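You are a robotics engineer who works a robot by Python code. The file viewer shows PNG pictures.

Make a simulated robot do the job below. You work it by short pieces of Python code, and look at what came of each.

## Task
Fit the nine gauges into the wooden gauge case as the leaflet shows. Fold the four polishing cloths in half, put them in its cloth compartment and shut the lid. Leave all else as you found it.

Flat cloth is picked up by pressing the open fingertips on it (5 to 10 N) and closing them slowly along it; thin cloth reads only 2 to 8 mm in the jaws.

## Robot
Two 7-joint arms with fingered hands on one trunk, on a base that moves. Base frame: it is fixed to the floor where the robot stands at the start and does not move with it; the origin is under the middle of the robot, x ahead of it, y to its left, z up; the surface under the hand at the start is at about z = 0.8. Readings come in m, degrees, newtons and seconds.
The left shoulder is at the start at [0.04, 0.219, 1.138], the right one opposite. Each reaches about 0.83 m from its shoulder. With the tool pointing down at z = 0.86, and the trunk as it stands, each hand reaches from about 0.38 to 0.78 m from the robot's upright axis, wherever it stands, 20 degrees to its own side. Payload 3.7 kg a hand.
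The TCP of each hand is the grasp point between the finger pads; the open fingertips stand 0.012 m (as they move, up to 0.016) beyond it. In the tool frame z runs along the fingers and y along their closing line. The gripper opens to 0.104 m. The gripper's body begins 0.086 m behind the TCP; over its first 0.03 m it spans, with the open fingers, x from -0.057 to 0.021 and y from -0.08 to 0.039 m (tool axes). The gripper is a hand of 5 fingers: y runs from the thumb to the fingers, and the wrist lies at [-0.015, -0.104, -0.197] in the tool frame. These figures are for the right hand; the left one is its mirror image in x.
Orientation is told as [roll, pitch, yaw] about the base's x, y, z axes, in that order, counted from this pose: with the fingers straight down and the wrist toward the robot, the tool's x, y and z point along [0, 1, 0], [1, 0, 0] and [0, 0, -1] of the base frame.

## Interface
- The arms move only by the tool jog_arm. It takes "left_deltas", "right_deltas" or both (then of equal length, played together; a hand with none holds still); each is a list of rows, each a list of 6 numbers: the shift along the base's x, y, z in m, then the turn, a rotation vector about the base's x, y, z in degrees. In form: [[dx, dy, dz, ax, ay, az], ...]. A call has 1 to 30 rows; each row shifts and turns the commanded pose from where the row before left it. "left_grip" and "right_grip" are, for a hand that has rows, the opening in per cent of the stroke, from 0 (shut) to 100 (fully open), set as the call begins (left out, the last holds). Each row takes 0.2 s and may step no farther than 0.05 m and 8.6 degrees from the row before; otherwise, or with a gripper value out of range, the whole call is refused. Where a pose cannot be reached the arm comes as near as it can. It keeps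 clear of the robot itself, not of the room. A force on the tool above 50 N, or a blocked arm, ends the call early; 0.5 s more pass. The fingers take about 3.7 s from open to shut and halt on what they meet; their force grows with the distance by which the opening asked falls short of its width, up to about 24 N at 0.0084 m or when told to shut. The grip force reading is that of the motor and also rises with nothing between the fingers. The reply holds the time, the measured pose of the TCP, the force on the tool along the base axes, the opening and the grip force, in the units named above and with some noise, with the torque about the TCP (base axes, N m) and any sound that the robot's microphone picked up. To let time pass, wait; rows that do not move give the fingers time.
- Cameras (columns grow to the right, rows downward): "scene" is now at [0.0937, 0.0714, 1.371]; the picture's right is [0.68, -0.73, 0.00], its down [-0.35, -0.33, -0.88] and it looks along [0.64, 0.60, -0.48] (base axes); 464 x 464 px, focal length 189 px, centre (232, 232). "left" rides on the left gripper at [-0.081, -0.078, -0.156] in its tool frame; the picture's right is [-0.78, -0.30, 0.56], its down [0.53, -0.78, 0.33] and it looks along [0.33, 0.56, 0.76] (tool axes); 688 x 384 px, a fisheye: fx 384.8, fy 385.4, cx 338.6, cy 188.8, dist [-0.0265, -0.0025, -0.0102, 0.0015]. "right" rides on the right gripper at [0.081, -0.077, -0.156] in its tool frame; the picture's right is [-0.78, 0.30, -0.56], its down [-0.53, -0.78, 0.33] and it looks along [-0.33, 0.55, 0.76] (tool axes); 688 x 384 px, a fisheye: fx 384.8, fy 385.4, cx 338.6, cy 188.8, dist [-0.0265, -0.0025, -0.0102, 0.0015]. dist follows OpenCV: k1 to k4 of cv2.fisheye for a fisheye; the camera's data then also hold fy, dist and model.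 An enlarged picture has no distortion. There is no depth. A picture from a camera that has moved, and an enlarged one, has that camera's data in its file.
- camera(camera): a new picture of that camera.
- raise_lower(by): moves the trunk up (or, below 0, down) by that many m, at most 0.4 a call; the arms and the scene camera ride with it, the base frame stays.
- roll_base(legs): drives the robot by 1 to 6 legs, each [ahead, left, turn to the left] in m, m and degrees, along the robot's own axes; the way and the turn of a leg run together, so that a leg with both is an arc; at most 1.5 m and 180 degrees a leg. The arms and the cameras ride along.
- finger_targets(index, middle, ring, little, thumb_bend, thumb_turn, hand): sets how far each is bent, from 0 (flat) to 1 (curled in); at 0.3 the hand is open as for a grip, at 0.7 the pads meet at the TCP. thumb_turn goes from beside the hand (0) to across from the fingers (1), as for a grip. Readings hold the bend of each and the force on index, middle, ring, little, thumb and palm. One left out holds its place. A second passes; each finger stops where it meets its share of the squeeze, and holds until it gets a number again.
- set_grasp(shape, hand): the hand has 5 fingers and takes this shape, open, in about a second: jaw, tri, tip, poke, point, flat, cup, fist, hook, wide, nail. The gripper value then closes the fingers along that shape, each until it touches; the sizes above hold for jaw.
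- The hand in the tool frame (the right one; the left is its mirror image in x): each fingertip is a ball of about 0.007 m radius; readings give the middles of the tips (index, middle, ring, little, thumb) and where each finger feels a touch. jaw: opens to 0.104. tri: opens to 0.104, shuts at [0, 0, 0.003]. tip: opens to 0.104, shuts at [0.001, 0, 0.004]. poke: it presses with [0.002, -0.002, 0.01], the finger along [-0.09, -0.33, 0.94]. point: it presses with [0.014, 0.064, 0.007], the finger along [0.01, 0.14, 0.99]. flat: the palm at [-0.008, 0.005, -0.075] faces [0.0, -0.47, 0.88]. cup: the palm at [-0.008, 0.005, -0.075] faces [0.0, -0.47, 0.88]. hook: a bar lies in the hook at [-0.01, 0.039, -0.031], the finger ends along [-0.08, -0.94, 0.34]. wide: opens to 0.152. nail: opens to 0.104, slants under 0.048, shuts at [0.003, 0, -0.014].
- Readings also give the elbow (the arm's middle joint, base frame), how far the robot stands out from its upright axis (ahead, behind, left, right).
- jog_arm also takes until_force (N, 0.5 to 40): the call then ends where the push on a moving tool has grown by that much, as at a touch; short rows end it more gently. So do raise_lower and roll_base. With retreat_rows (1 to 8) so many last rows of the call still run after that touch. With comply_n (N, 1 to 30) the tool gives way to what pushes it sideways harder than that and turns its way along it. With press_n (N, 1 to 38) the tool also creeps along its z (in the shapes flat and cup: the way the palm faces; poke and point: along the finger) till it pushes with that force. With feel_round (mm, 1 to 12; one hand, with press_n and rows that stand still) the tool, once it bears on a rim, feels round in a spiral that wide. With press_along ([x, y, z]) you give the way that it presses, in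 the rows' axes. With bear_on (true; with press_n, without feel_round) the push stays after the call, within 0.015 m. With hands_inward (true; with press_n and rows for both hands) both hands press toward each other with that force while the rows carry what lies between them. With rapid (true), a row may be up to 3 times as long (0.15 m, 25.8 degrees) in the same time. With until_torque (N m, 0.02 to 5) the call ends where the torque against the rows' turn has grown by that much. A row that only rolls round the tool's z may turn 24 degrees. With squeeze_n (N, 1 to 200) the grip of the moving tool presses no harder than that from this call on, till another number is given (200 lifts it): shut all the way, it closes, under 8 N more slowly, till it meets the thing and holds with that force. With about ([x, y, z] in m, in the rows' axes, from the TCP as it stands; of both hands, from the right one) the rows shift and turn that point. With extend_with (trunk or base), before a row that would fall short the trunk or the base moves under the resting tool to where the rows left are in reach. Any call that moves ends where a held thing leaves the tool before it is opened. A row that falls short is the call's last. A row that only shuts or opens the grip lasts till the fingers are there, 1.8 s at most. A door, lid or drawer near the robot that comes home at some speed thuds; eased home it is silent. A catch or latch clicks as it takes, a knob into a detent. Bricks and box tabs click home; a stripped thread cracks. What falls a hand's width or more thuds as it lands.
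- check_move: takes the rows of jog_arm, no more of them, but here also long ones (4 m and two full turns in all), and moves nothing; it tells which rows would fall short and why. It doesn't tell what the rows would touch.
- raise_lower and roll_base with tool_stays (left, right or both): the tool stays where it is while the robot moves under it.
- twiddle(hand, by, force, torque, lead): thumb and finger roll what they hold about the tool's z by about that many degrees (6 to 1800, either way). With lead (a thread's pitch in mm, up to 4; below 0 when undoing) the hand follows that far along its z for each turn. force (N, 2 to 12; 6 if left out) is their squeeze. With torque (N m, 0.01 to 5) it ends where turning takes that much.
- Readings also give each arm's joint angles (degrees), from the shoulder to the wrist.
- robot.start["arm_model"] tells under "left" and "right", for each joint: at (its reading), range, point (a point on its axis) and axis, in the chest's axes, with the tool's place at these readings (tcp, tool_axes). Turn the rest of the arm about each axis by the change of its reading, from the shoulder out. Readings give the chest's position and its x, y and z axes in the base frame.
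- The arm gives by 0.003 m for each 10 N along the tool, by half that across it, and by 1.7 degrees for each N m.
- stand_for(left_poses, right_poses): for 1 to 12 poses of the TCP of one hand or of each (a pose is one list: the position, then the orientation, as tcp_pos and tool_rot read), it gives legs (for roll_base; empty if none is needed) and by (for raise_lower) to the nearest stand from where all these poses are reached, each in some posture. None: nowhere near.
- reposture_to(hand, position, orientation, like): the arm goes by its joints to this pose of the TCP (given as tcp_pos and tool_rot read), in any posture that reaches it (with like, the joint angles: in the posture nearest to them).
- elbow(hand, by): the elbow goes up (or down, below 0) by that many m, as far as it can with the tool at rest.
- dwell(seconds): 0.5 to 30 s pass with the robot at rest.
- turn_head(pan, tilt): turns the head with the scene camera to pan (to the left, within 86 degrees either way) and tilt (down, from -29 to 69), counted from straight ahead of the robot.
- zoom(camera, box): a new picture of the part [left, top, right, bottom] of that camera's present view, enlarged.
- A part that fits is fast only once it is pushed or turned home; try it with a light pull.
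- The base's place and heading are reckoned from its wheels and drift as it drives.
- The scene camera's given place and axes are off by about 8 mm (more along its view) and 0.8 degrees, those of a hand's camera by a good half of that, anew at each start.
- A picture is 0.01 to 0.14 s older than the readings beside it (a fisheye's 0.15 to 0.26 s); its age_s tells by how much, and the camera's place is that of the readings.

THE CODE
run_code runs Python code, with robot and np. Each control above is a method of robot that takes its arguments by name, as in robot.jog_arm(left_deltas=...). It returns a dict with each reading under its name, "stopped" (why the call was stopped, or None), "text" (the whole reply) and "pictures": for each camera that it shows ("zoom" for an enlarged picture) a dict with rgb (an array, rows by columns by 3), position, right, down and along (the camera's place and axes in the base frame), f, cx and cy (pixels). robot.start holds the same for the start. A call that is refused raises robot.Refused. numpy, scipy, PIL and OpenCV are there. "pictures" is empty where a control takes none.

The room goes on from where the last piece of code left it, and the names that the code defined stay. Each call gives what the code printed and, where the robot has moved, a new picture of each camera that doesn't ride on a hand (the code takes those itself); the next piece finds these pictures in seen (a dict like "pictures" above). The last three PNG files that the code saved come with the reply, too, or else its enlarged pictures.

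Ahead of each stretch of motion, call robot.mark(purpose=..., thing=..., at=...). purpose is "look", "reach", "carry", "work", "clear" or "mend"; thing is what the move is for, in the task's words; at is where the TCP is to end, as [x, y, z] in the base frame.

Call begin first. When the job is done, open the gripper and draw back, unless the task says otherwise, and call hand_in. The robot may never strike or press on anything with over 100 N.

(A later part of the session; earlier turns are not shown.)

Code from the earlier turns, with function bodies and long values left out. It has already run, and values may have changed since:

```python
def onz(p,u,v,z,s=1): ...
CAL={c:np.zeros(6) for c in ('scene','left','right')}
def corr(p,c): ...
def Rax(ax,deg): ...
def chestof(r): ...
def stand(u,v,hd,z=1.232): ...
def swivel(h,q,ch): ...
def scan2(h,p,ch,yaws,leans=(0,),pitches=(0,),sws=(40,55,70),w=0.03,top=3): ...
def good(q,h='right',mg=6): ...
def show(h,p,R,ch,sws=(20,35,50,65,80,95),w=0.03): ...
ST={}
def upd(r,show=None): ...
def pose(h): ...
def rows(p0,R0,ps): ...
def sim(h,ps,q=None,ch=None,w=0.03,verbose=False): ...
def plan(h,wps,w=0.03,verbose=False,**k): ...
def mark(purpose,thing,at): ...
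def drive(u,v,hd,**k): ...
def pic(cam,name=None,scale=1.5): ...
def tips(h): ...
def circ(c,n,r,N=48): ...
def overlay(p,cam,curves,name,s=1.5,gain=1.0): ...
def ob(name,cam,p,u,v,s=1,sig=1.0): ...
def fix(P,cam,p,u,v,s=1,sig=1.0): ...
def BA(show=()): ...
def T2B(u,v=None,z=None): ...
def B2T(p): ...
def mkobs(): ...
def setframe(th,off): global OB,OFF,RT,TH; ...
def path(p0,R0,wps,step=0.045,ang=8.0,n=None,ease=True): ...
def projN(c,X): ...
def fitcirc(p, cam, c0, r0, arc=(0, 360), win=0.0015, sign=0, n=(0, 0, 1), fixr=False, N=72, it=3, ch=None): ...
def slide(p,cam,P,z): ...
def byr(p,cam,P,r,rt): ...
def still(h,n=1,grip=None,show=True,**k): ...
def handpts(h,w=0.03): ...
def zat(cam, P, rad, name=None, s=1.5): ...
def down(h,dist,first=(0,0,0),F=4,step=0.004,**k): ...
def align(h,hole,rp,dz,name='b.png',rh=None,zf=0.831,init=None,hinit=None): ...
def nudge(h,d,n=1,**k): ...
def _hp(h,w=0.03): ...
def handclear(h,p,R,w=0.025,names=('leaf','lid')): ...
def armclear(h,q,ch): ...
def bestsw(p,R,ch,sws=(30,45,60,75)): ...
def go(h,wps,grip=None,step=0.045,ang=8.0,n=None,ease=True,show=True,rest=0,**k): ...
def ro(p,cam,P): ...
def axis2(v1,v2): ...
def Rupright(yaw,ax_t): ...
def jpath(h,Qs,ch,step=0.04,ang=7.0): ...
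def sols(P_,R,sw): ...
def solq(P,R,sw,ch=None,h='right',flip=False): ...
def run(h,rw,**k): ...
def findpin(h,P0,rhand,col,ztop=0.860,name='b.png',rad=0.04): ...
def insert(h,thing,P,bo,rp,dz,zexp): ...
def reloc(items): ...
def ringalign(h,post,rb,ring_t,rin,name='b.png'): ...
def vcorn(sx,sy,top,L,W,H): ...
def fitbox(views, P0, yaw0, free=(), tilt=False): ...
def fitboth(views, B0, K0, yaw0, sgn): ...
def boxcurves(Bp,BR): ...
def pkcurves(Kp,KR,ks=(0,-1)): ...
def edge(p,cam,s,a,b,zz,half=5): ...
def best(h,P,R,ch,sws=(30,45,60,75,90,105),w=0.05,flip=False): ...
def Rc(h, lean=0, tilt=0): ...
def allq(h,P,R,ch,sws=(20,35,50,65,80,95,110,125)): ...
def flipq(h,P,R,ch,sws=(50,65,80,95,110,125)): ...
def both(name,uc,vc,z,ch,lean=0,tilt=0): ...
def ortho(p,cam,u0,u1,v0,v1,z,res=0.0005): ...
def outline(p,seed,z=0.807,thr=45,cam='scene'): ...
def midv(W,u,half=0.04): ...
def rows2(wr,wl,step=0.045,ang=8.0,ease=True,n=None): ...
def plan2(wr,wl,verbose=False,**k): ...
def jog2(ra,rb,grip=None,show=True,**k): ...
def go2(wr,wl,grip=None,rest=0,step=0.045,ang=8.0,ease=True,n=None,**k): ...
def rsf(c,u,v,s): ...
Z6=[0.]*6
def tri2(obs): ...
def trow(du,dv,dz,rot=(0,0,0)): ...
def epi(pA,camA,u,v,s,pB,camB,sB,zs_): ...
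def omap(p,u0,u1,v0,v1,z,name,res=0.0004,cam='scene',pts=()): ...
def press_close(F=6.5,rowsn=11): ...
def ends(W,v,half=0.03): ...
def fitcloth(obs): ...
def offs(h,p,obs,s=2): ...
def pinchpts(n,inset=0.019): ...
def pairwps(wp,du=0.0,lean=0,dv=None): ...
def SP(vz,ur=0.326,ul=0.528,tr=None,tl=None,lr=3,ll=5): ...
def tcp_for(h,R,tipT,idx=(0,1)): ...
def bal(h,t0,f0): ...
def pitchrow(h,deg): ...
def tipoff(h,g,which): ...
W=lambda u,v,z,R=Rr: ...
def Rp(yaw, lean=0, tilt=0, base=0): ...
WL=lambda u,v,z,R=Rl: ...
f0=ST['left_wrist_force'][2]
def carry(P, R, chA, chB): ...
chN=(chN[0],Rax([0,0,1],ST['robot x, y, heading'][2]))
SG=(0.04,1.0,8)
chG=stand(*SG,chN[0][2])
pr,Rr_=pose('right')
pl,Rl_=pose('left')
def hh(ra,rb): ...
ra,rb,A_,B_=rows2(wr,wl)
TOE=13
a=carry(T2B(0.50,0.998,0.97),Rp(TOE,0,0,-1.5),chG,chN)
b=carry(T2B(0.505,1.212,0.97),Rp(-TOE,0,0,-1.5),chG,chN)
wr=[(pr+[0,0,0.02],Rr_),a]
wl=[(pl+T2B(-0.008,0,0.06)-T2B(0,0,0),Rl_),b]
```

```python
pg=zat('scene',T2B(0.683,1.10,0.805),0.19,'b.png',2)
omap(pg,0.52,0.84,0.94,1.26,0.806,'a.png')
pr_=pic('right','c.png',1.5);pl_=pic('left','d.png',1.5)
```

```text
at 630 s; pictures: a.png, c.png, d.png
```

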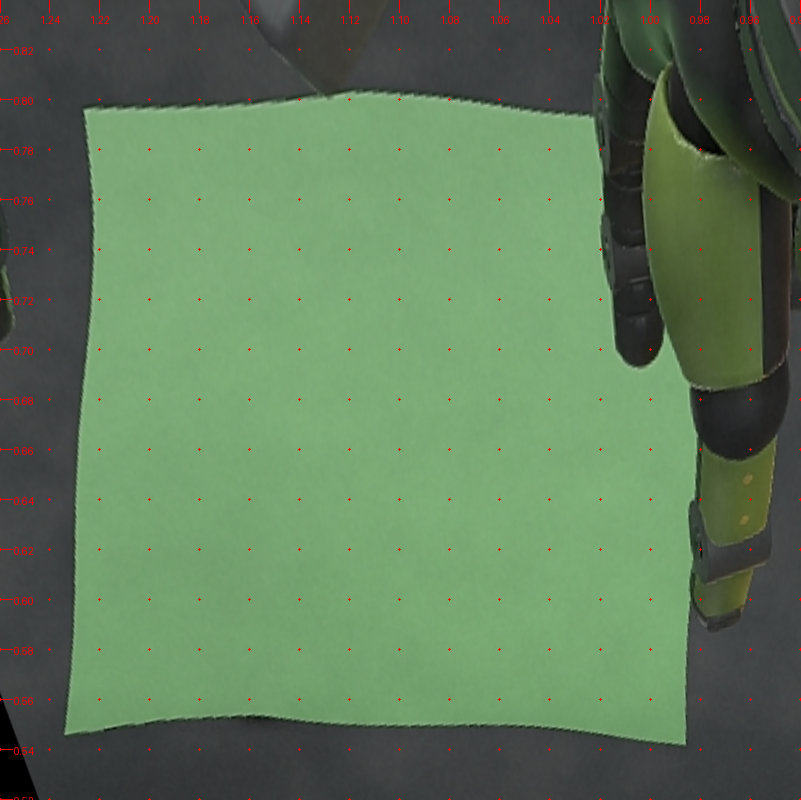

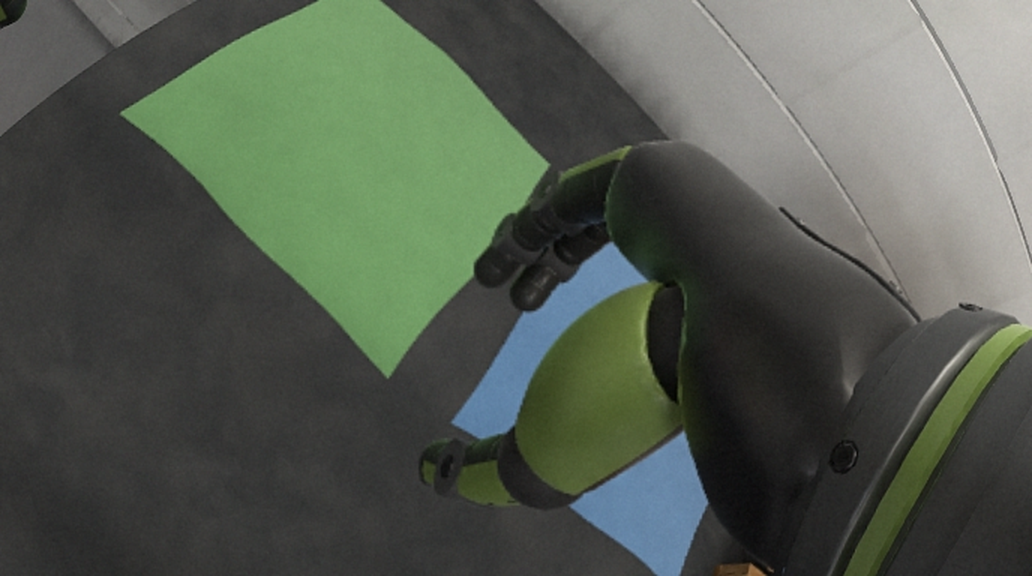

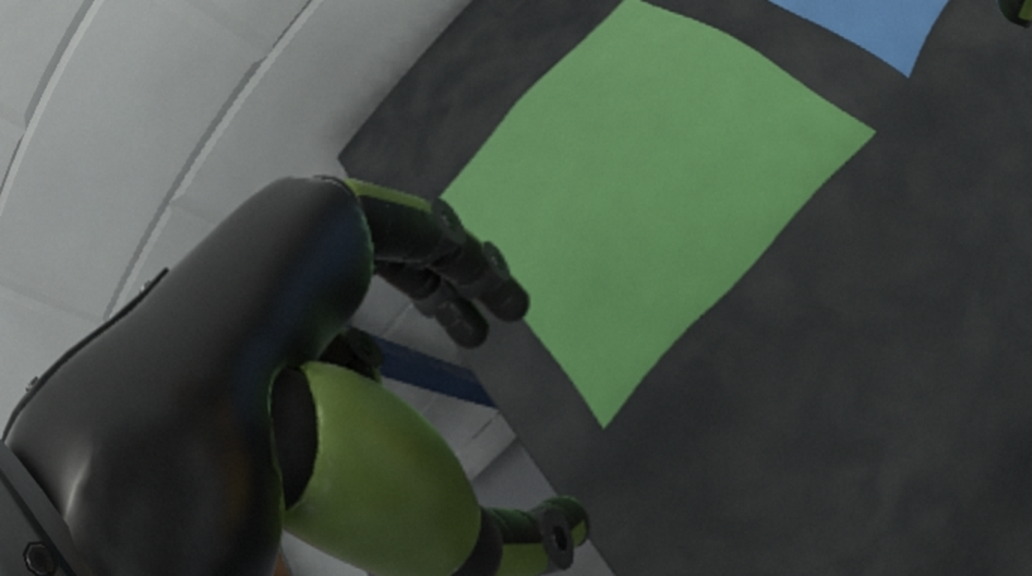

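```python
c=corr(pr_,CAL['right']);print('R cam NR',B2T(onz(c,388,379,0.805,1.5)),'NL',B2T(onz(c,120,113,0.805,1.5)))
c=corr(pl_,CAL['left']);print('L cam NR',B2T(onz(c,877,131,0.800,1.5)),'NL',B2T(onz(c,604,429,0.800,1.5)))
RR=Rp(TOE,0,0,-1);RL=Rp(-TOE,0,0,-1)
wr=[(T2B(0.62,1.0,0.93),RR),(T2B(0.668,1.002,0.86),RR)];wl=[(T2B(0.625,1.21,0.93),RL),(T2B(0.672,1.209,0.855),RL)]
plan2(wr,wl);ra,rb,A_,B_=rows2(wr,wl);print(hh(A_,B_))
r=go2(wr,wl)
pr_=pic('right','c.png',1.5);pl_=pic('left','d.png',1.5)
```

```text
R cam NR [0.5415 0.9852 0.805 ] NL [0.5464 1.2333 0.805 ]
L cam NR [0.5418 0.9846 0.8   ] NL [0.5432 1.2357 0.8   ]
sim worst (np.float64(0.178), 'lid/arm', 3) err 0.0 end q [ 76.  23. -79.  78.  47. -69.  53.] sw 102 rows 6
sim worst (np.float64(0.151), 'table/arm', 5) err 0.0 end q [ 64.  22. -53.  67.  49. -67.  13.] sw 125 rows 6
every row is in reach
left fingertips at the last pose, as now bent (base frame): [[0.533, 1.306, 0.851], [0.535, 1.323, 0.851], [0.493, 1.343, 0.91], [0.493, 1.354, 0.917], [0.461, 1.321, 0.852]]
right fingertips at the last pose, as now bent (base frame): [[0.555, 1.133, 0.856], [0.561, 1.117, 0.856], [0.526, 1.087, 0.915], [0.529, 1.076, 0.922], [0.49, 1.1, 0.857]]
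[np.float64(0.03), np.float64(0.028), np.float64(0.027), np.float64(0.026), np.float64(0.024), np.float64(0.023)]
right T [0.6671 1.0016 0.8599] rot [-0.2, 0.2, 20.5] F [-0.6, -0.3, 0.6] w 0.0578 gf 0.1 ff [0.0, 0.0, 0.1, 0.0, 0.1, 0.0] q [75.8, 23.5, -78.4, 78.4, 47.1, -69.3, 53.1] sw 103
left T [0.6715 1.2084 0.8552] rot [-0.1, 0.2, -5.7] F [0.2, -0.3, 0.6] w 0.0587 gf 0.2 ff [0.0, 0.1, 0.0, 0.1, 0.1, 0.1] q [63.7, 21.5, -51.9, 67.9, 48.1, -67.6, 13.1] sw 126
>> None ["left joints allow a turn about the tool's z of: [50.0, -90.0]", "right joints allow a turn about the tool's z of: [80.0, -80.0]"]
at 632 s; pictures: scene, c.png, d.png
```

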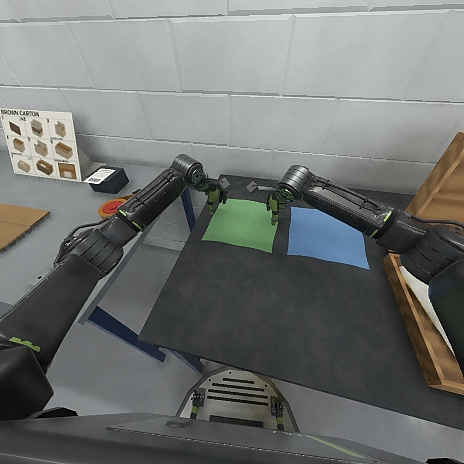

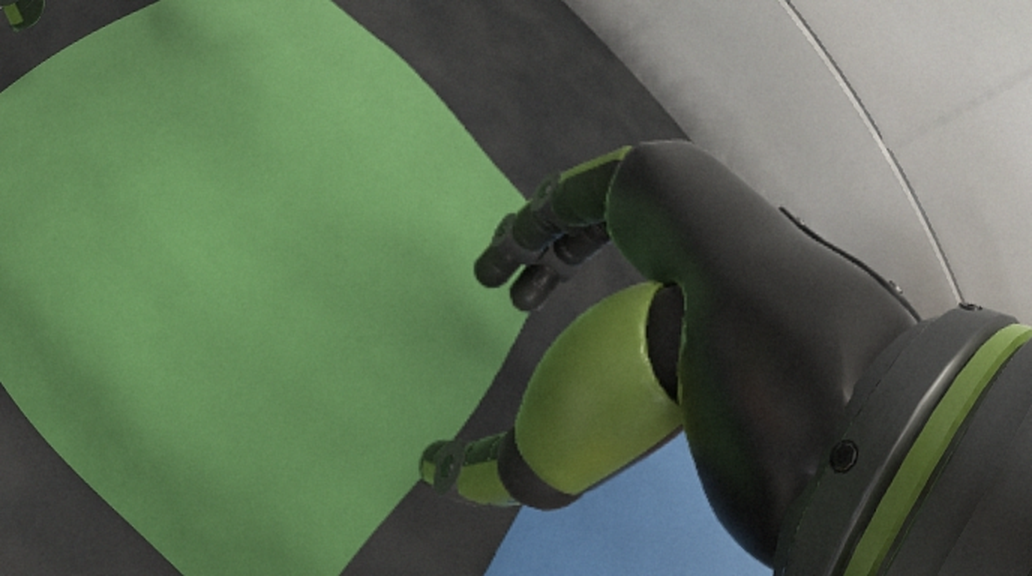

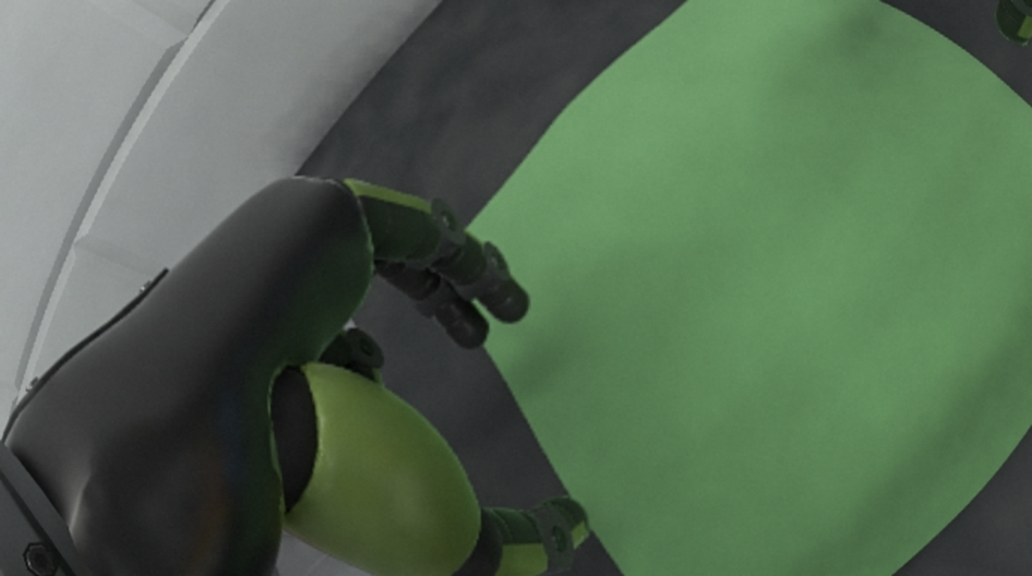

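```python
c=corr(pr_,CAL['right'])
for n,x,y in [('edge',525,315),('edge',480,400),('edge',420,480),('edge',340,575),('far',500,172),('near',182,575)]: print('R',n,B2T(onz(c,x,y,0.805,1.5)))
c=corr(pl_,CAL['left'])
for n,x,y in [('edge',487,348),('edge',555,485),('edge',622,575),('far',490,203),('near',920,575)]: print('L',n,B2T(onz(c,x,y,0.800,1.5)))
print([B2T(t).round(4) for t in tips('right')[[0,1,4]]],[B2T(t).round(4) for t in tips('left')[[0,1,4]]])
```

```text
R edge [0.738  0.9782 0.805 ]
R edge [0.6859 0.9748 0.805 ]
R edge [0.639  0.9783 0.805 ]
R edge [0.5871 0.9844 0.805 ]
R far [0.796  1.0335 0.805 ]
R near [0.5498 1.0322 0.805 ]
L edge [0.7294 1.2259 0.8   ]
L edge [0.6592 1.2347 0.8   ]
L edge [0.6137 1.2329 0.8   ]
L far [0.7904 1.1822 0.8   ]
L near [0.542  1.1513 0.8   ]
[array([0.7007, 1.0168, 0.8551]), array([0.7045, 1.0001, 0.8557]), array([0.631 , 0.9941, 0.8569])] [array([0.7039, 1.1905, 0.8516]), array([0.7089, 1.2081, 0.8513]), array([0.6357, 1.2179, 0.8522])]
at 632 s; pictures: none, as the robot has not moved
```

```python
wr=[(T2B(0.667,0.9975,0.832),RR),(T2B(0.667,0.9975,0.8195),RR)];wl=[(T2B(0.668,1.2125,0.826),RL),(T2B(0.668,1.2125,0.8135),RL)]
r=go2(wr,wl,step=0.02,rest=1)
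t0r=np.array(ST['right_torque']);f0r=np.array(ST['right_wrist_force']);t0l=np.array(ST['left_torque']);f0l=np.array(ST['left_wrist_force'])
mark('work','green polishing cloth',T2B(0.667,0.9975,0.815))
for i in range(3):
    r=jog2([Z6]*(4 if i==0 else 2),[Z6]*(4 if i==0 else 2),press_n=6.5,show=False)
    if min(ST['left_wrist_force'][2]-f0l[2],ST['right_wrist_force'][2]-f0r[2])>3.5: break
upd(r,'rl');print(bal('right',t0r,f0r),bal('left',t0l,f0l))
```

```text
right T [0.6677 0.9973 0.8195] rot [0.0, 0.0, 20.4] F [-0.6, -0.3, 0.8] w 0.0578 gf 0.1 ff [0.0, 0.0, 0.0, 0.0, 0.0, 0.1] q [71.7, 23.6, -79.2, 76.8, 43.8, -65.2, 53.9] sw 103
left T [0.6689 1.2132 0.8131] rot [0.2, -0.2, -5.6] F [0.3, 0.0, 1.0] w 0.0587 gf 0.0 ff [0.1, 0.0, 0.0, 0.0, 0.1, 0.0] q [59.5, 21.7, -52.4, 66.8, 46.1, -62.7, 12.4] sw 125
>> None ["left joints allow a turn about the tool's z of: [50.0, -90.0]", "right joints allow a turn about the tool's z of: [80.0, -80.0]"]
>> None ["left joints allow a turn about the tool's z of: [50.0, -90.0]", "right joints allow a turn about the tool's z of: [80.0, -80.0]"]
>> None ["left joints allow a turn about the tool's z of: [50.0, -90.0]", "right joints allow a turn about the tool's z of: [80.0, -80.0]"]
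right T [0.6676 0.9975 0.8136] rot [0.0, -0.3, 20.4] F [-0.8, -0.8, 5.0] w 0.0571 gf 0.1 ff [0.0, 0.0, 0.1, 0.0, 0.0, 0.0] q [71.0, 23.3, -79.3, 76.2, 43.0, -64.3, 54.0] sw 103
left T [0.6687 1.2127 0.8061] rot [0.2, -0.2, -5.6] F [-0.8, 0.2, 5.8] w 0.0587 gf 0.1 ff [0.0, 0.1, 0.0, 0.0, 0.0, 0.1] q [59.1, 21.2, -52.5, 65.6, 45.9, -61.7, 12.0] sw 126
>> None ["left joints allow a turn about the tool's z of: [50.0, -90.0]", "right joints allow a turn about the tool's z of: [80.0, -80.0]"]
(-0.0037, 0.0473, 4.2) (-0.0045, -0.0203, 4.8)
at 635 s; pictures: scene
```

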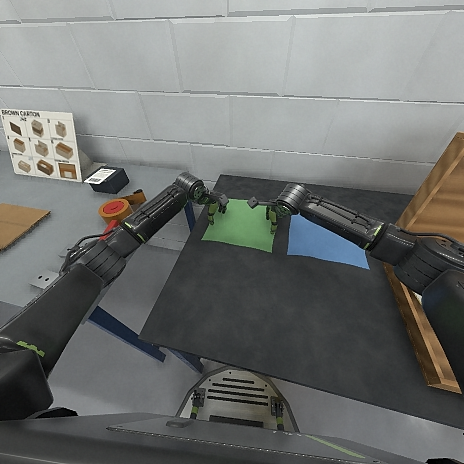

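```python
r=jog2([pitchrow('right',-1.3),Z6,Z6],[pitchrow('left',0.4),Z6,Z6],press_n=7)
print(bal('right',t0r,f0r),bal('left',t0l,f0l))
print([B2T(t).round(4) for t in tips('right')[[0,1,4]]],[B2T(t).round(4) for t in tips('left')[[0,1,4]]])
pr_=pic('right','c.png',1.5);pl_=pic('left','d.png',1.5)
```

```text
right T [0.6678 0.9987 0.8137] rot [0.1, -1.2, 20.4] F [0.5, 0.3, 7.2] w 0.0574 gf 0.0 ff [0.0, 0.0, 0.0, 0.1, 0.1, 0.0] q [70.7, 23.7, -79.3, 77.0, 41.8, -63.8, 54.9] sw 103
left T [0.6692 1.2128 0.8062] rot [0.1, -0.2, -5.3] F [-0.8, 1.4, 8.1] w 0.0584 gf 0.1 ff [0.1, 0.0, 0.1, 0.1, 0.0, 0.1] q [59.2, 21.1, -52.5, 65.3, 45.7, -61.7, 12.2] sw 126
>> None ["left joints allow a turn about the tool's z of: [50.0, -90.0]", "right joints allow a turn about the tool's z of: [80.0, -80.0]"]
(0.0023, -0.0363, 6.4) (-0.0044, -0.0108, 7.1)
[array([0.7015, 1.0138, 0.8099]), array([0.7053, 0.9972, 0.8103]), array([0.6321, 0.9914, 0.8097])] [array([0.7017, 1.1951, 0.8028]), array([0.7053, 1.2127, 0.8016]), array([0.6319, 1.2222, 0.8027])]
at 636 s; pictures: scene, c.png, d.png
```

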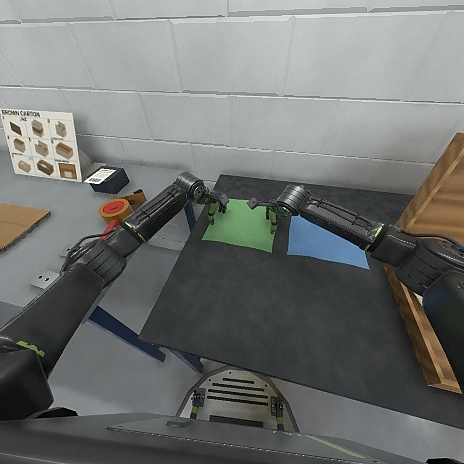

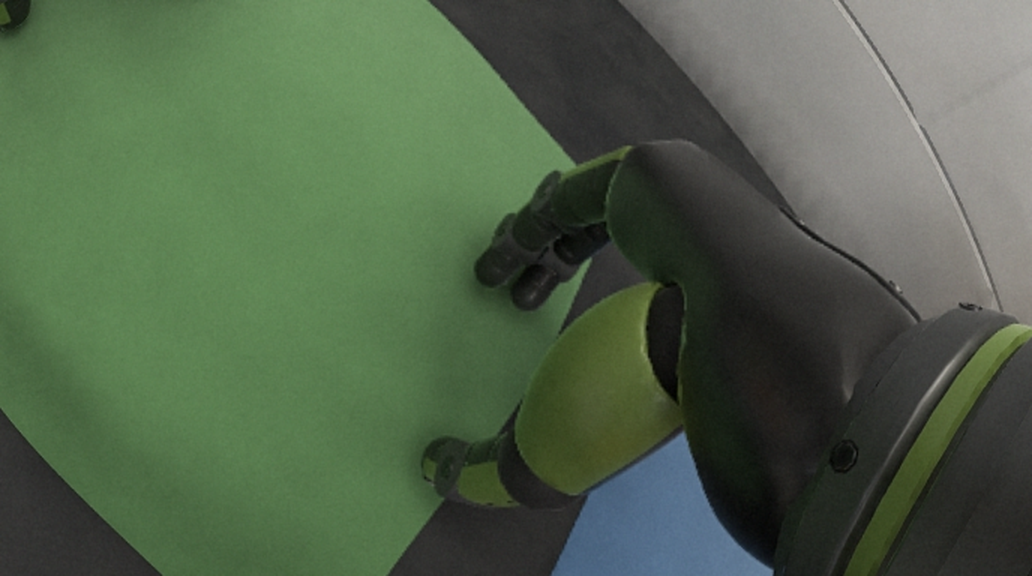

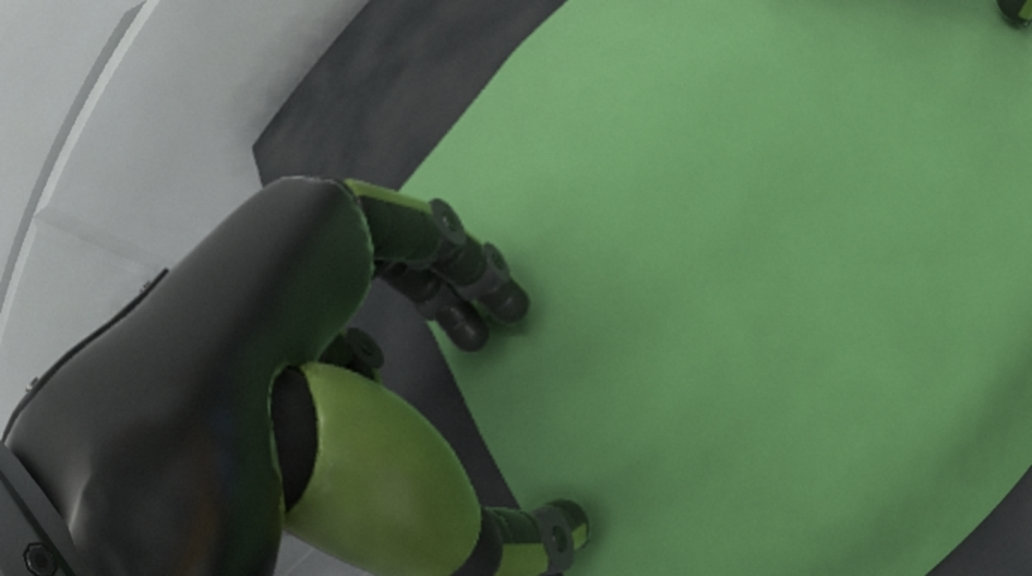

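```python
r=jog2([pitchrow('right',0.55),Z6],[Z6,Z6],press_n=7,show=False)
print(bal('right',t0r,f0r),bal('left',t0l,f0l))
r=jog2([Z6]*11,[Z6]*11,grip=0,press_n=7)
print(np.array(ST['right_fingertips'])[[0,1,4]].tolist(),np.array(ST['left_fingertips'])[[0,1,4]].tolist())
pg=zat('scene',T2B(0.67,1.10,0.82),0.19,'b.png',2)
pr_=pic('right','c.png',1.5);pl_=pic('left','d.png',1.5)
```

```text
>> None ["left joints allow a turn about the tool's z of: [50.0, -90.0]", "right joints allow a turn about the tool's z of: [80.0, -80.0]"]
(-0.0005, -0.039, 8.0) (0.0027, 0.0113, 5.3)
right T [0.6666 0.9981 0.814 ] rot [0.3, -0.8, 20.6] F [-0.5, -0.4, 0.5] w 0.0106 gf 2.8 ff [0.1, 0.0, 0.1, 0.0, 0.0, 0.1] q [70.7, 23.8, -79.1, 77.3, 42.3, -64.1, 54.5] sw 103
left T [0.6691 1.2131 0.8056] rot [0.0, -0.1, -5.3] F [0.6, 0.7, 6.0] w 0.0102 gf 0.0 ff [0.0, 0.0, 0.1, 0.0, 1.6, 0.0] q [59.1, 21.2, -52.4, 65.6, 45.8, -61.8, 12.2] sw 126
>> stopped in row 1 (left hand): the held thing left the tool; the commanded pose is now the measured one ["left joints allow a turn about the tool's z of: [50.0, -90.0]", "right joints allow a turn about the tool's z of: [80.0, -80.0]", 'stopped in row 1 (left hand): the held thing left the tool; the commanded pose is now the measured one']
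[[0.0088, -0.0024, 0.0032], [-0.0084, 0.0005, 0.0036], [-0.0008, -0.0255, 0.0028]] [[-0.0082, 0.0061, 0.0033], [0.0086, 0.0142, 0.003], [0.0, -0.0112, 0.0021]]
at 640 s; pictures: scene, b.png, c.png, d.png
```

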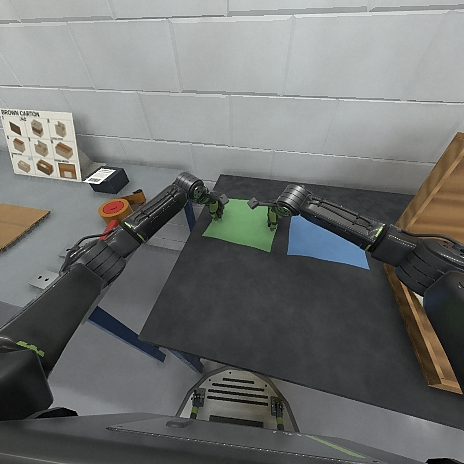

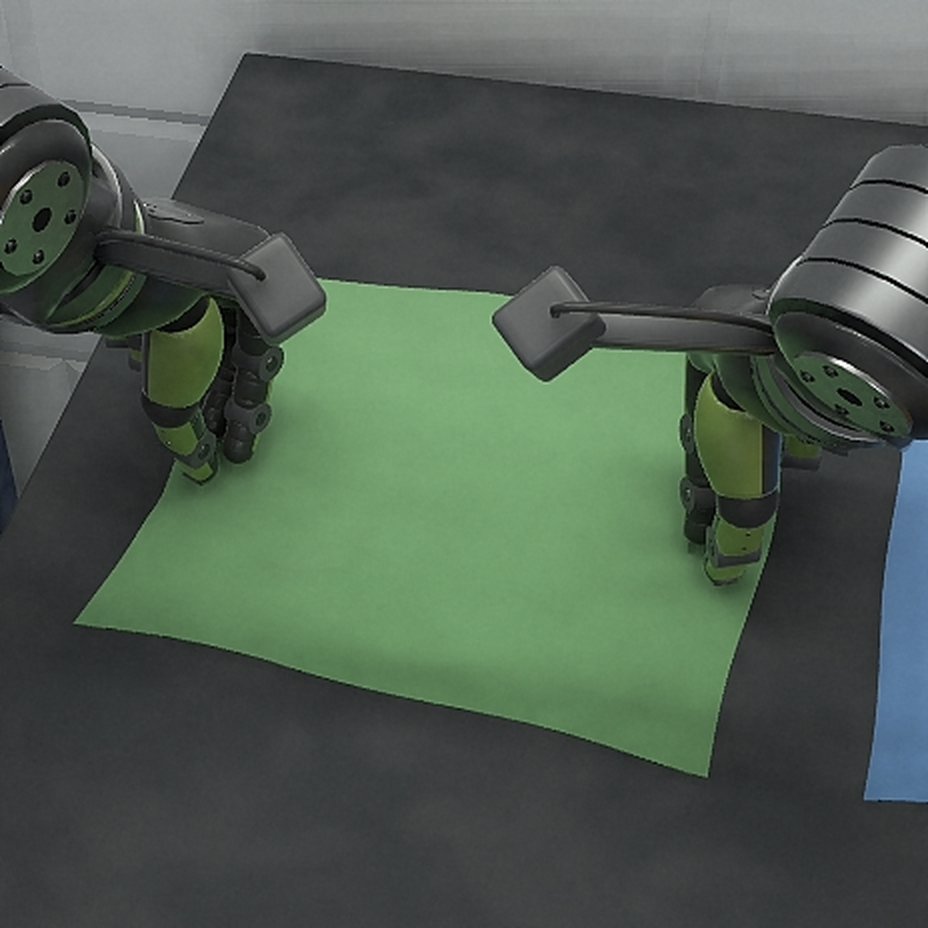

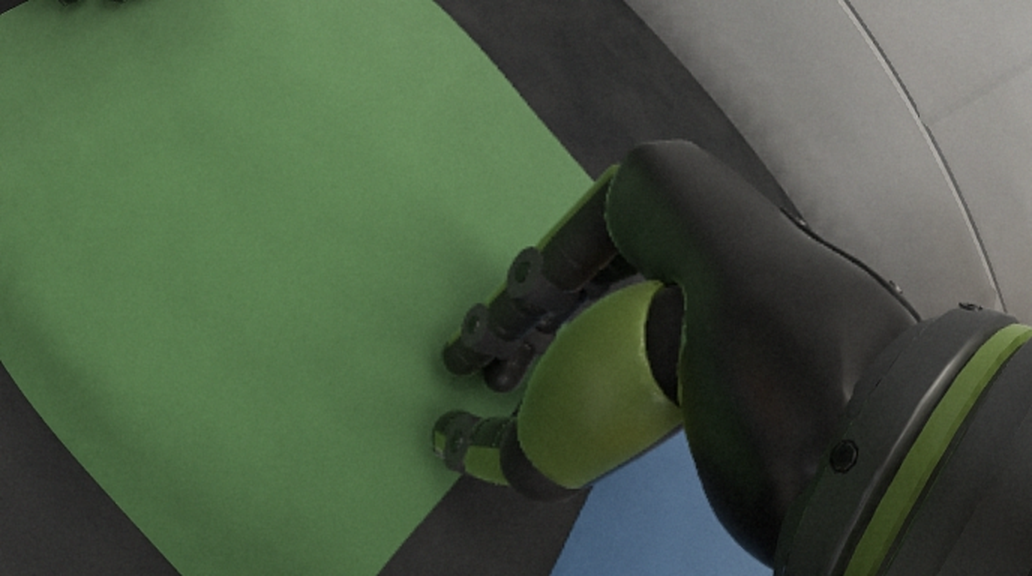

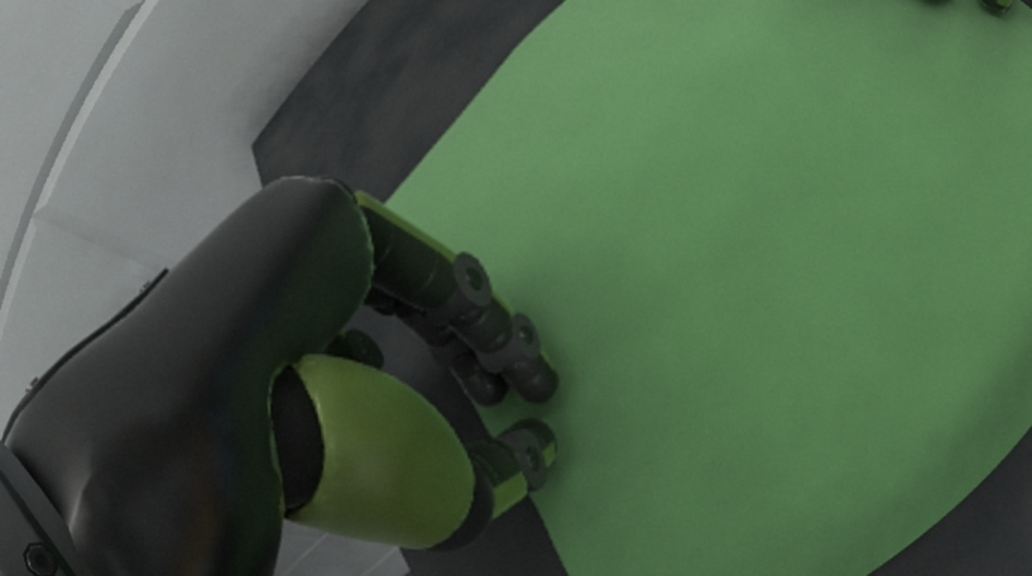

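```python
TOE=9
RR=Rp(TOE,-2,0,-1);RL=Rp(-TOE,2,0,-1)
wr=[(T2B(0.671,0.998,0.832),RR)];wl=[(T2B(0.673,1.2115,0.826),RL)]
mark('mend','green polishing cloth',wr[0][0])
plan2(wr,wl,step=0.01)
r=jog2([[0,0,0.008,0,0,0]],[[0,0,0.008,0,0,0]],show=False)
r=go2(wr,wl,grip=58,step=0.005,rest=5)
pg=zat('scene',T2B(0.683,1.10,0.805),0.19,'b.png',2)
omap(pg,0.52,0.84,0.94,1.26,0.806,'a.png')
pr_=pic('right','c.png',1.5);pl_=pic('left','d.png',1.5)
```

```text
sim worst (np.float64(0.164), 'table/arm', 0) err 0.0001 end q [ 73.  21. -79.  75.  42. -70.  57.] sw 103 rows 4
sim worst (np.float64(0.128), 'table/arm', 0) err 0.0002 end q [ 61.  20. -53.  67.  42. -66.  18.] sw 125 rows 4
every row is in reach
left fingertips at the last pose, as now bent (base frame): [[0.502, 1.313, 0.819], [0.511, 1.33, 0.819], [0.492, 1.344, 0.88], [0.491, 1.355, 0.886], [0.487, 1.321, 0.82]]
right fingertips at the last pose, as now bent (base frame): [[0.523, 1.115, 0.83], [0.53, 1.101, 0.829], [0.529, 1.086, 0.891], [0.531, 1.075, 0.897], [0.507, 1.104, 0.83]]
>> None ["left joints allow a turn about the tool's z of: [50.0, -90.0]", "right joints allow a turn about the tool's z of: [80.0, -80.0]"]
right T [0.6715 0.9987 0.8315] rot [-1.8, 0.3, 16.6] F [-0.9, -0.6, 0.3] w 0.0597 gf 0.2 ff [0.1, 0.1, 0.1, 0.1, 0.1, 0.0] q [73.0, 21.4, -78.7, 75.5, 42.3, -70.0, 56.5] sw 103
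left T [0.6733 1.2106 0.8264] rot [1.9, 0.1, -1.5] F [0.3, 0.3, 0.4] w 0.0597 gf 0.0 ff [0.0, 0.0, 0.1, 0.1, 0.1, 0.0] q [61.1, 20.3, -53.0, 67.3, 41.6, -66.0, 18.2] sw 126
>> None ["left joints allow a turn about the tool's z of: [50.0, -80.0]", "right joints allow a turn about the tool's z of: [70.0, -80.0]"]
at 643 s; pictures: scene, a.png, c.png, d.png
```

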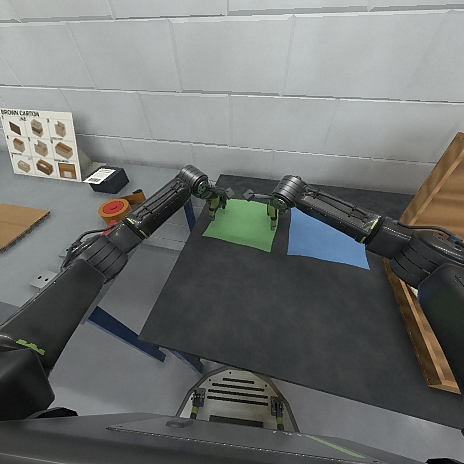

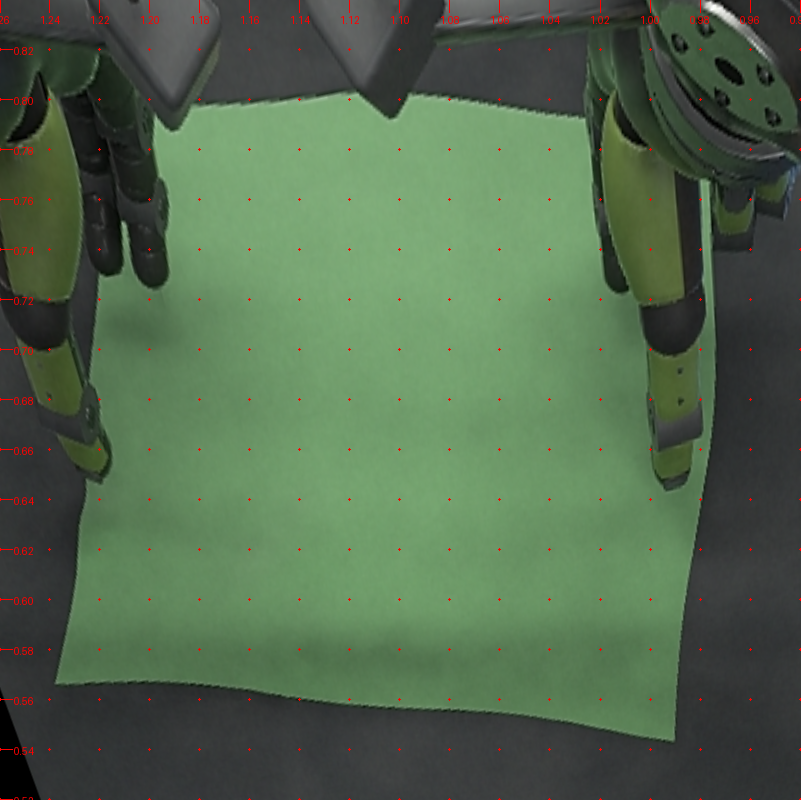

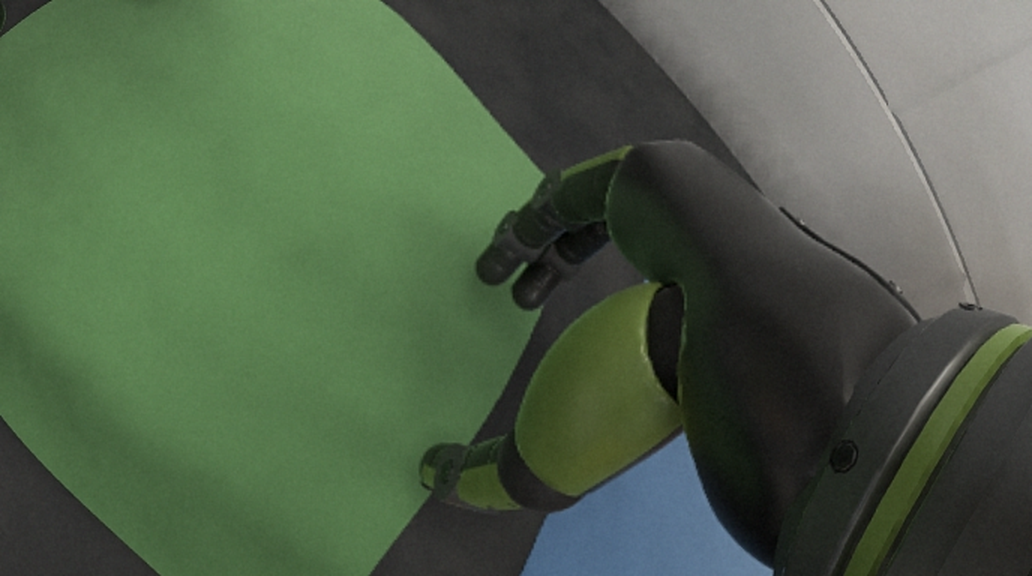

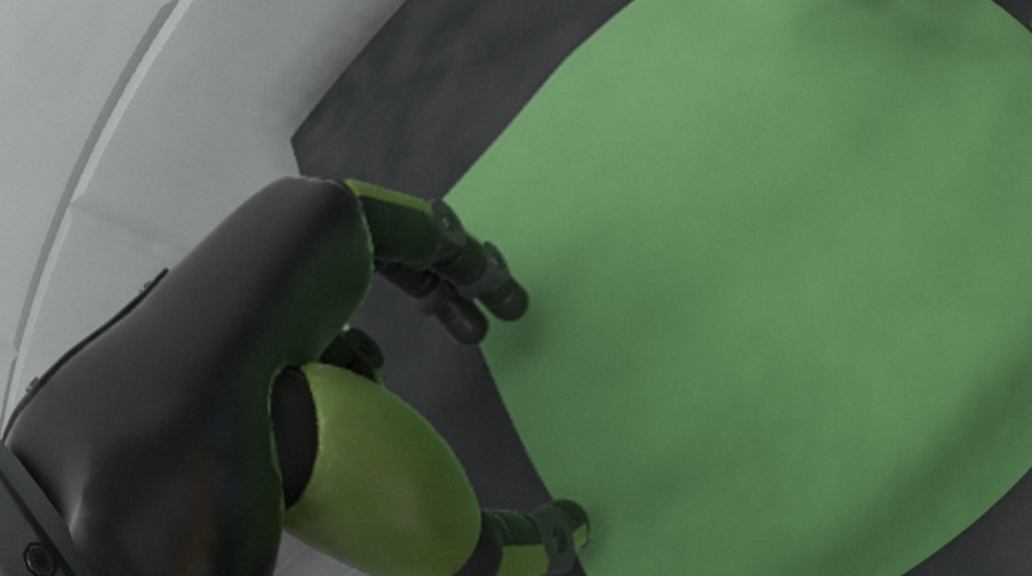

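```python
c=corr(pr_,CAL['right'])
for n,x,y in [('edge',542,312),('edge',490,415),('edge',425,505),('edge',370,575),('far',510,138),('near',160,575)]: print('R',n,B2T(onz(c,x,y,0.802,1.5)))
c=corr(pl_,CAL['left'])
for n,x,y in [('edge',480,347),('edge',515,425),('edge',552,495),('edge',585,572),('far',470,170),('near',905,575)]: print('L',n,B2T(onz(c,x,y,0.796,1.5)))
print([B2T(t).round(4) for t in tips('right')[[0,1,4]]],[B2T(t).round(4) for t in tips('left')[[0,1,4]]])
p3=zat('right',T2B(0.68,1.19,0.805),0.07,'c.png',1.5)
p4=zat('left',T2B(0.68,1.2,0.80),0.05,'d.png',1.5)
```

```text
R edge [0.7293 0.9736 0.802 ]
R edge [0.6729 0.9736 0.802 ]
R edge [0.6273 0.9802 0.802 ]
R edge [0.5943 0.9857 0.802 ]
R far [0.798 1.032 0.802]
R near [0.5545 1.0453 0.802 ]
L edge [0.7163 1.2258 0.796 ]
L edge [0.6795 1.2287 0.796 ]
L edge [0.6489 1.2293 0.796 ]
L edge [0.6192 1.2329 0.796 ]
L far [0.7945 1.1874 0.796 ]
L near [0.5578 1.1495 0.796 ]
[array([0.707 , 1.012 , 0.8266]), array([0.7093, 0.9956, 0.8274]), array([0.6338, 0.9933, 0.828 ])] [array([0.7086, 1.1959, 0.8221]), array([0.7123, 1.2127, 0.8224]), array([0.6356, 1.2173, 0.8244])]
at 643 s; pictures: c.png, d.png
```

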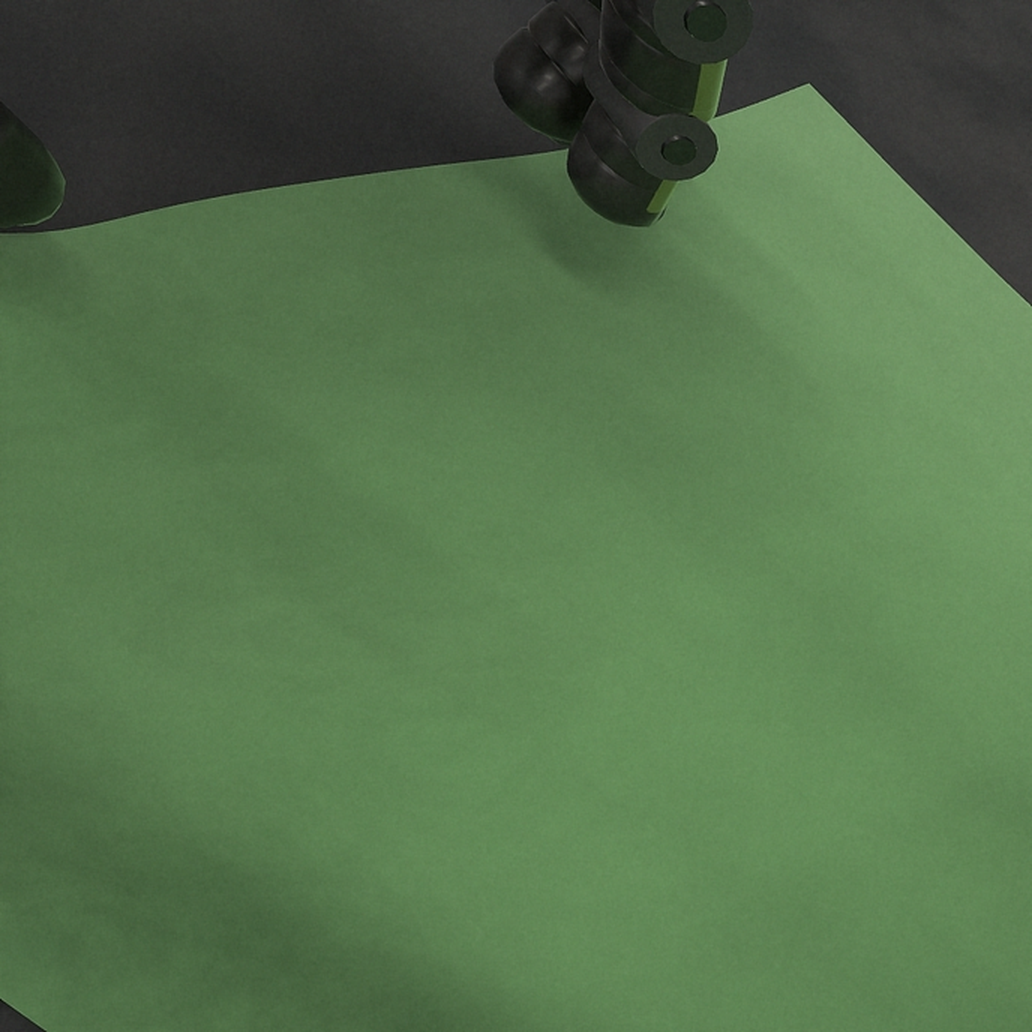

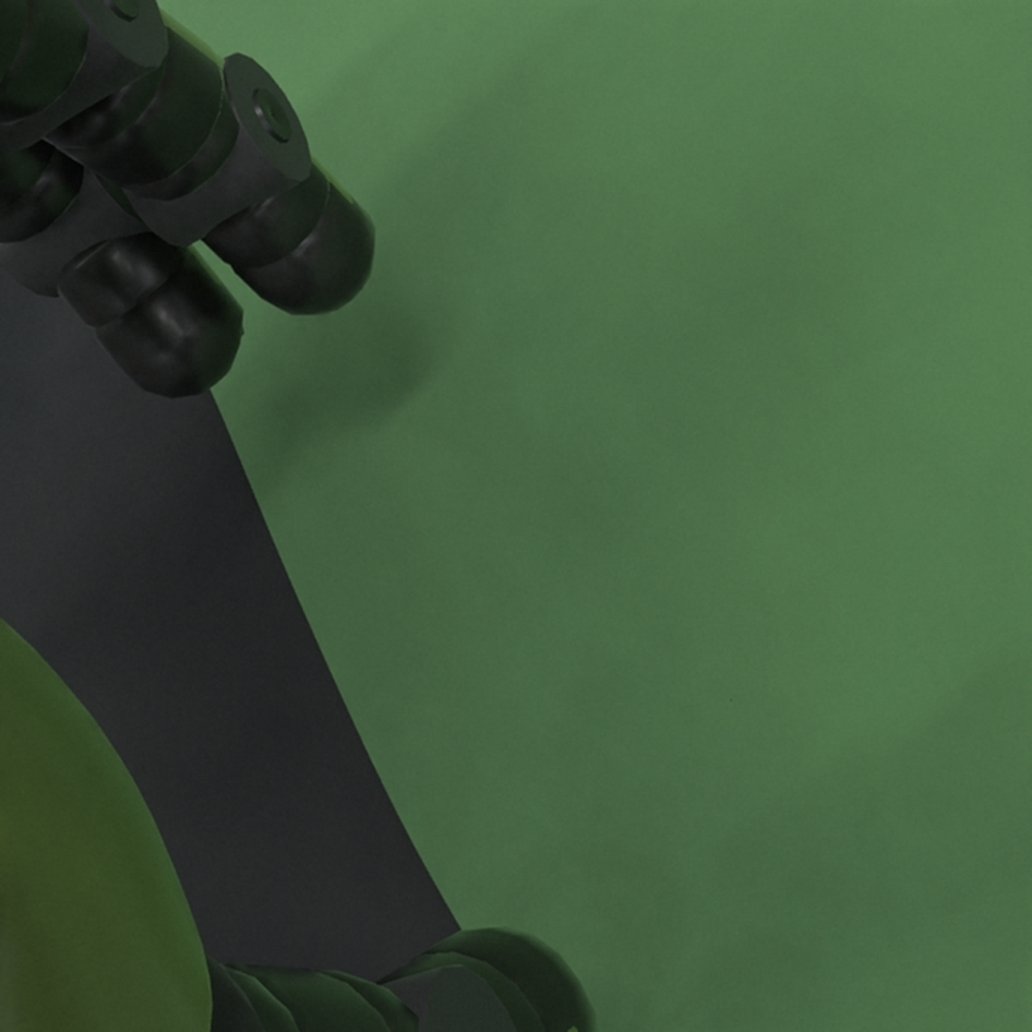

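```python
wr=[(T2B(0.669,0.9965,0.817),RR)];wl=[(T2B(0.678,1.208,0.8095),RL)]
r=go2(wr,wl,step=0.008,rest=1)
t0r=np.array(ST['right_torque']);f0r=np.array(ST['right_wrist_force']);t0l=np.array(ST['left_torque']);f0l=np.array(ST['left_wrist_force'])
r=jog2([Z6]*4,[Z6]*4,press_n=9)
def rep():
    print('bal',bal('right',t0r,f0r),bal('left',t0l,f0l))
    print(np.array(ST['right_fingertips'])[[0,1,4]].tolist(),np.array(ST['left_fingertips'])[[0,1,4]].tolist())
rep()
```

```text
right T [0.6686 0.9959 0.817 ] rot [-2.3, 0.4, 16.5] F [-0.6, -0.3, 0.6] w 0.0597 gf 0.0 ff [0.0, 0.0, 0.0, 0.1, 0.1, 0.0] q [71.6, 21.6, -79.2, 75.6, 40.9, -69.2, 57.1] sw 103
left T [0.6777 1.208  0.8095] rot [2.3, 0.5, -1.5] F [0.2, 0.3, 0.8] w 0.0597 gf 0.1 ff [0.0, 0.0, 0.1, 0.0, 0.0, 0.0] q [60.6, 18.7, -53.6, 64.1, 40.7, -63.9, 17.4] sw 126
>> None ["left joints allow a turn about the tool's z of: [50.0, -80.0]", "right joints allow a turn about the tool's z of: [70.0, -80.0]"]
right T [0.6694 0.9959 0.8129] rot [-2.3, 0.0, 16.5] F [-0.7, -1.5, 10.1] w 0.0601 gf 0.0 ff [1.3, 0.1, 0.1, 0.0, 0.0, 0.0] q [71.1, 21.2, -79.3, 74.6, 40.3, -68.3, 57.0] sw 103
left T [0.6787 1.2083 0.8061] rot [2.0, 0.0, -1.5] F [-0.3, 0.7, 7.9] w 0.0597 gf 0.1 ff [0.0, 0.0, 0.0, 0.0, 0.0, 0.0] q [60.2, 18.4, -53.4, 62.9, 40.7, -62.5, 16.9] sw 126
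>> None ["left joints allow a turn about the tool's z of: [50.0, -80.0]", "right joints allow a turn about the tool's z of: [70.0, -80.0]"]
bal (0.0011, -0.013, 9.4) (-0.0029, 0.0316, 7.1)
[[0.0083, 0.0371, 0.0044], [-0.0083, 0.037, 0.0042], [-0.0005, -0.0388, 0.0034]] [[-0.0079, 0.0372, 0.005], [0.0087, 0.0381, 0.0042], [0.0, -0.0383, 0.0021]]
at 645 s; pictures: scene
```

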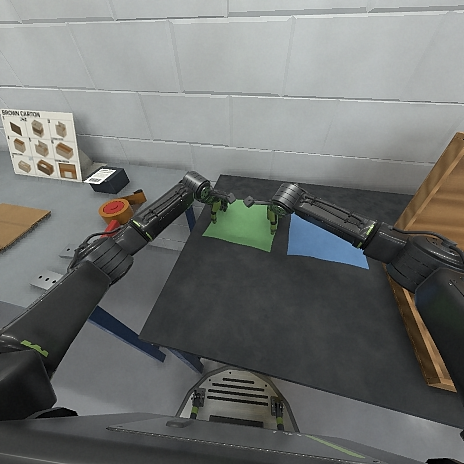

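```python
r=jog2([pitchrow('right',0.2),Z6],[pitchrow('left',-0.35),Z6],press_n=9,show=False);rep()
r=jog2([Z6]*4,[Z6]*4,grip=40,press_n=9);rep()
p3=zat('right',T2B(0.669,1.0,0.805),0.05,'c.png',1.3)
p4=zat('left',T2B(0.678,1.2,0.80),0.05,'d.png',1.3)
```

```text
>> None ["left joints allow a turn about the tool's z of: [50.0, -80.0]", "right joints allow a turn about the tool's z of: [70.0, -80.0]"]
bal (0.0082, 0.0217, 7.4) (-0.007, -0.0013, 8.1)
[[0.0092, 0.0367, 0.0033], [-0.0076, 0.0368, 0.0035], [0.0004, -0.0381, 0.0042]] [[-0.0092, 0.0371, 0.0032], [0.0087, 0.0381, 0.0042], [0.0, -0.0383, 0.0021]]
right T [0.6709 0.9964 0.8128] rot [-2.2, -0.2, 16.5] F [2.9, 1.8, 6.6] w 0.0383 gf 15.7 ff [3.0, 0.0, 0.0, 0.1, 0.0, 0.1] q [71.0, 21.2, -79.2, 74.6, 40.1, -68.1, 57.1] sw 104
left T [0.6792 1.2076 0.8053] rot [1.9, -0.3, -1.4] F [3.7, -0.5, 6.2] w 0.0366 gf 18.6 ff [0.1, 0.0, 0.0, 0.0, 0.0, 0.0] q [60.0, 18.4, -53.3, 63.2, 40.5, -62.3, 17.1] sw 126
>> None ["left joints allow a turn about the tool's z of: [50.0, -80.0]", "right joints allow a turn about the tool's z of: [70.0, -80.0]"]
bal (-0.0039, 0.0253, 6.0) (-0.0036, 0.0303, 5.4)
[[0.0078, 0.0289, 0.0027], [-0.0086, 0.0187, 0.0013], [0.0009, -0.0159, 0.0002]] [[-0.0077, 0.0282, 0.0034], [0.0097, 0.0172, 0.0004], [-0.0022, -0.0137, 0.0003]]
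at 648 s; pictures: scene, c.png, d.png
```

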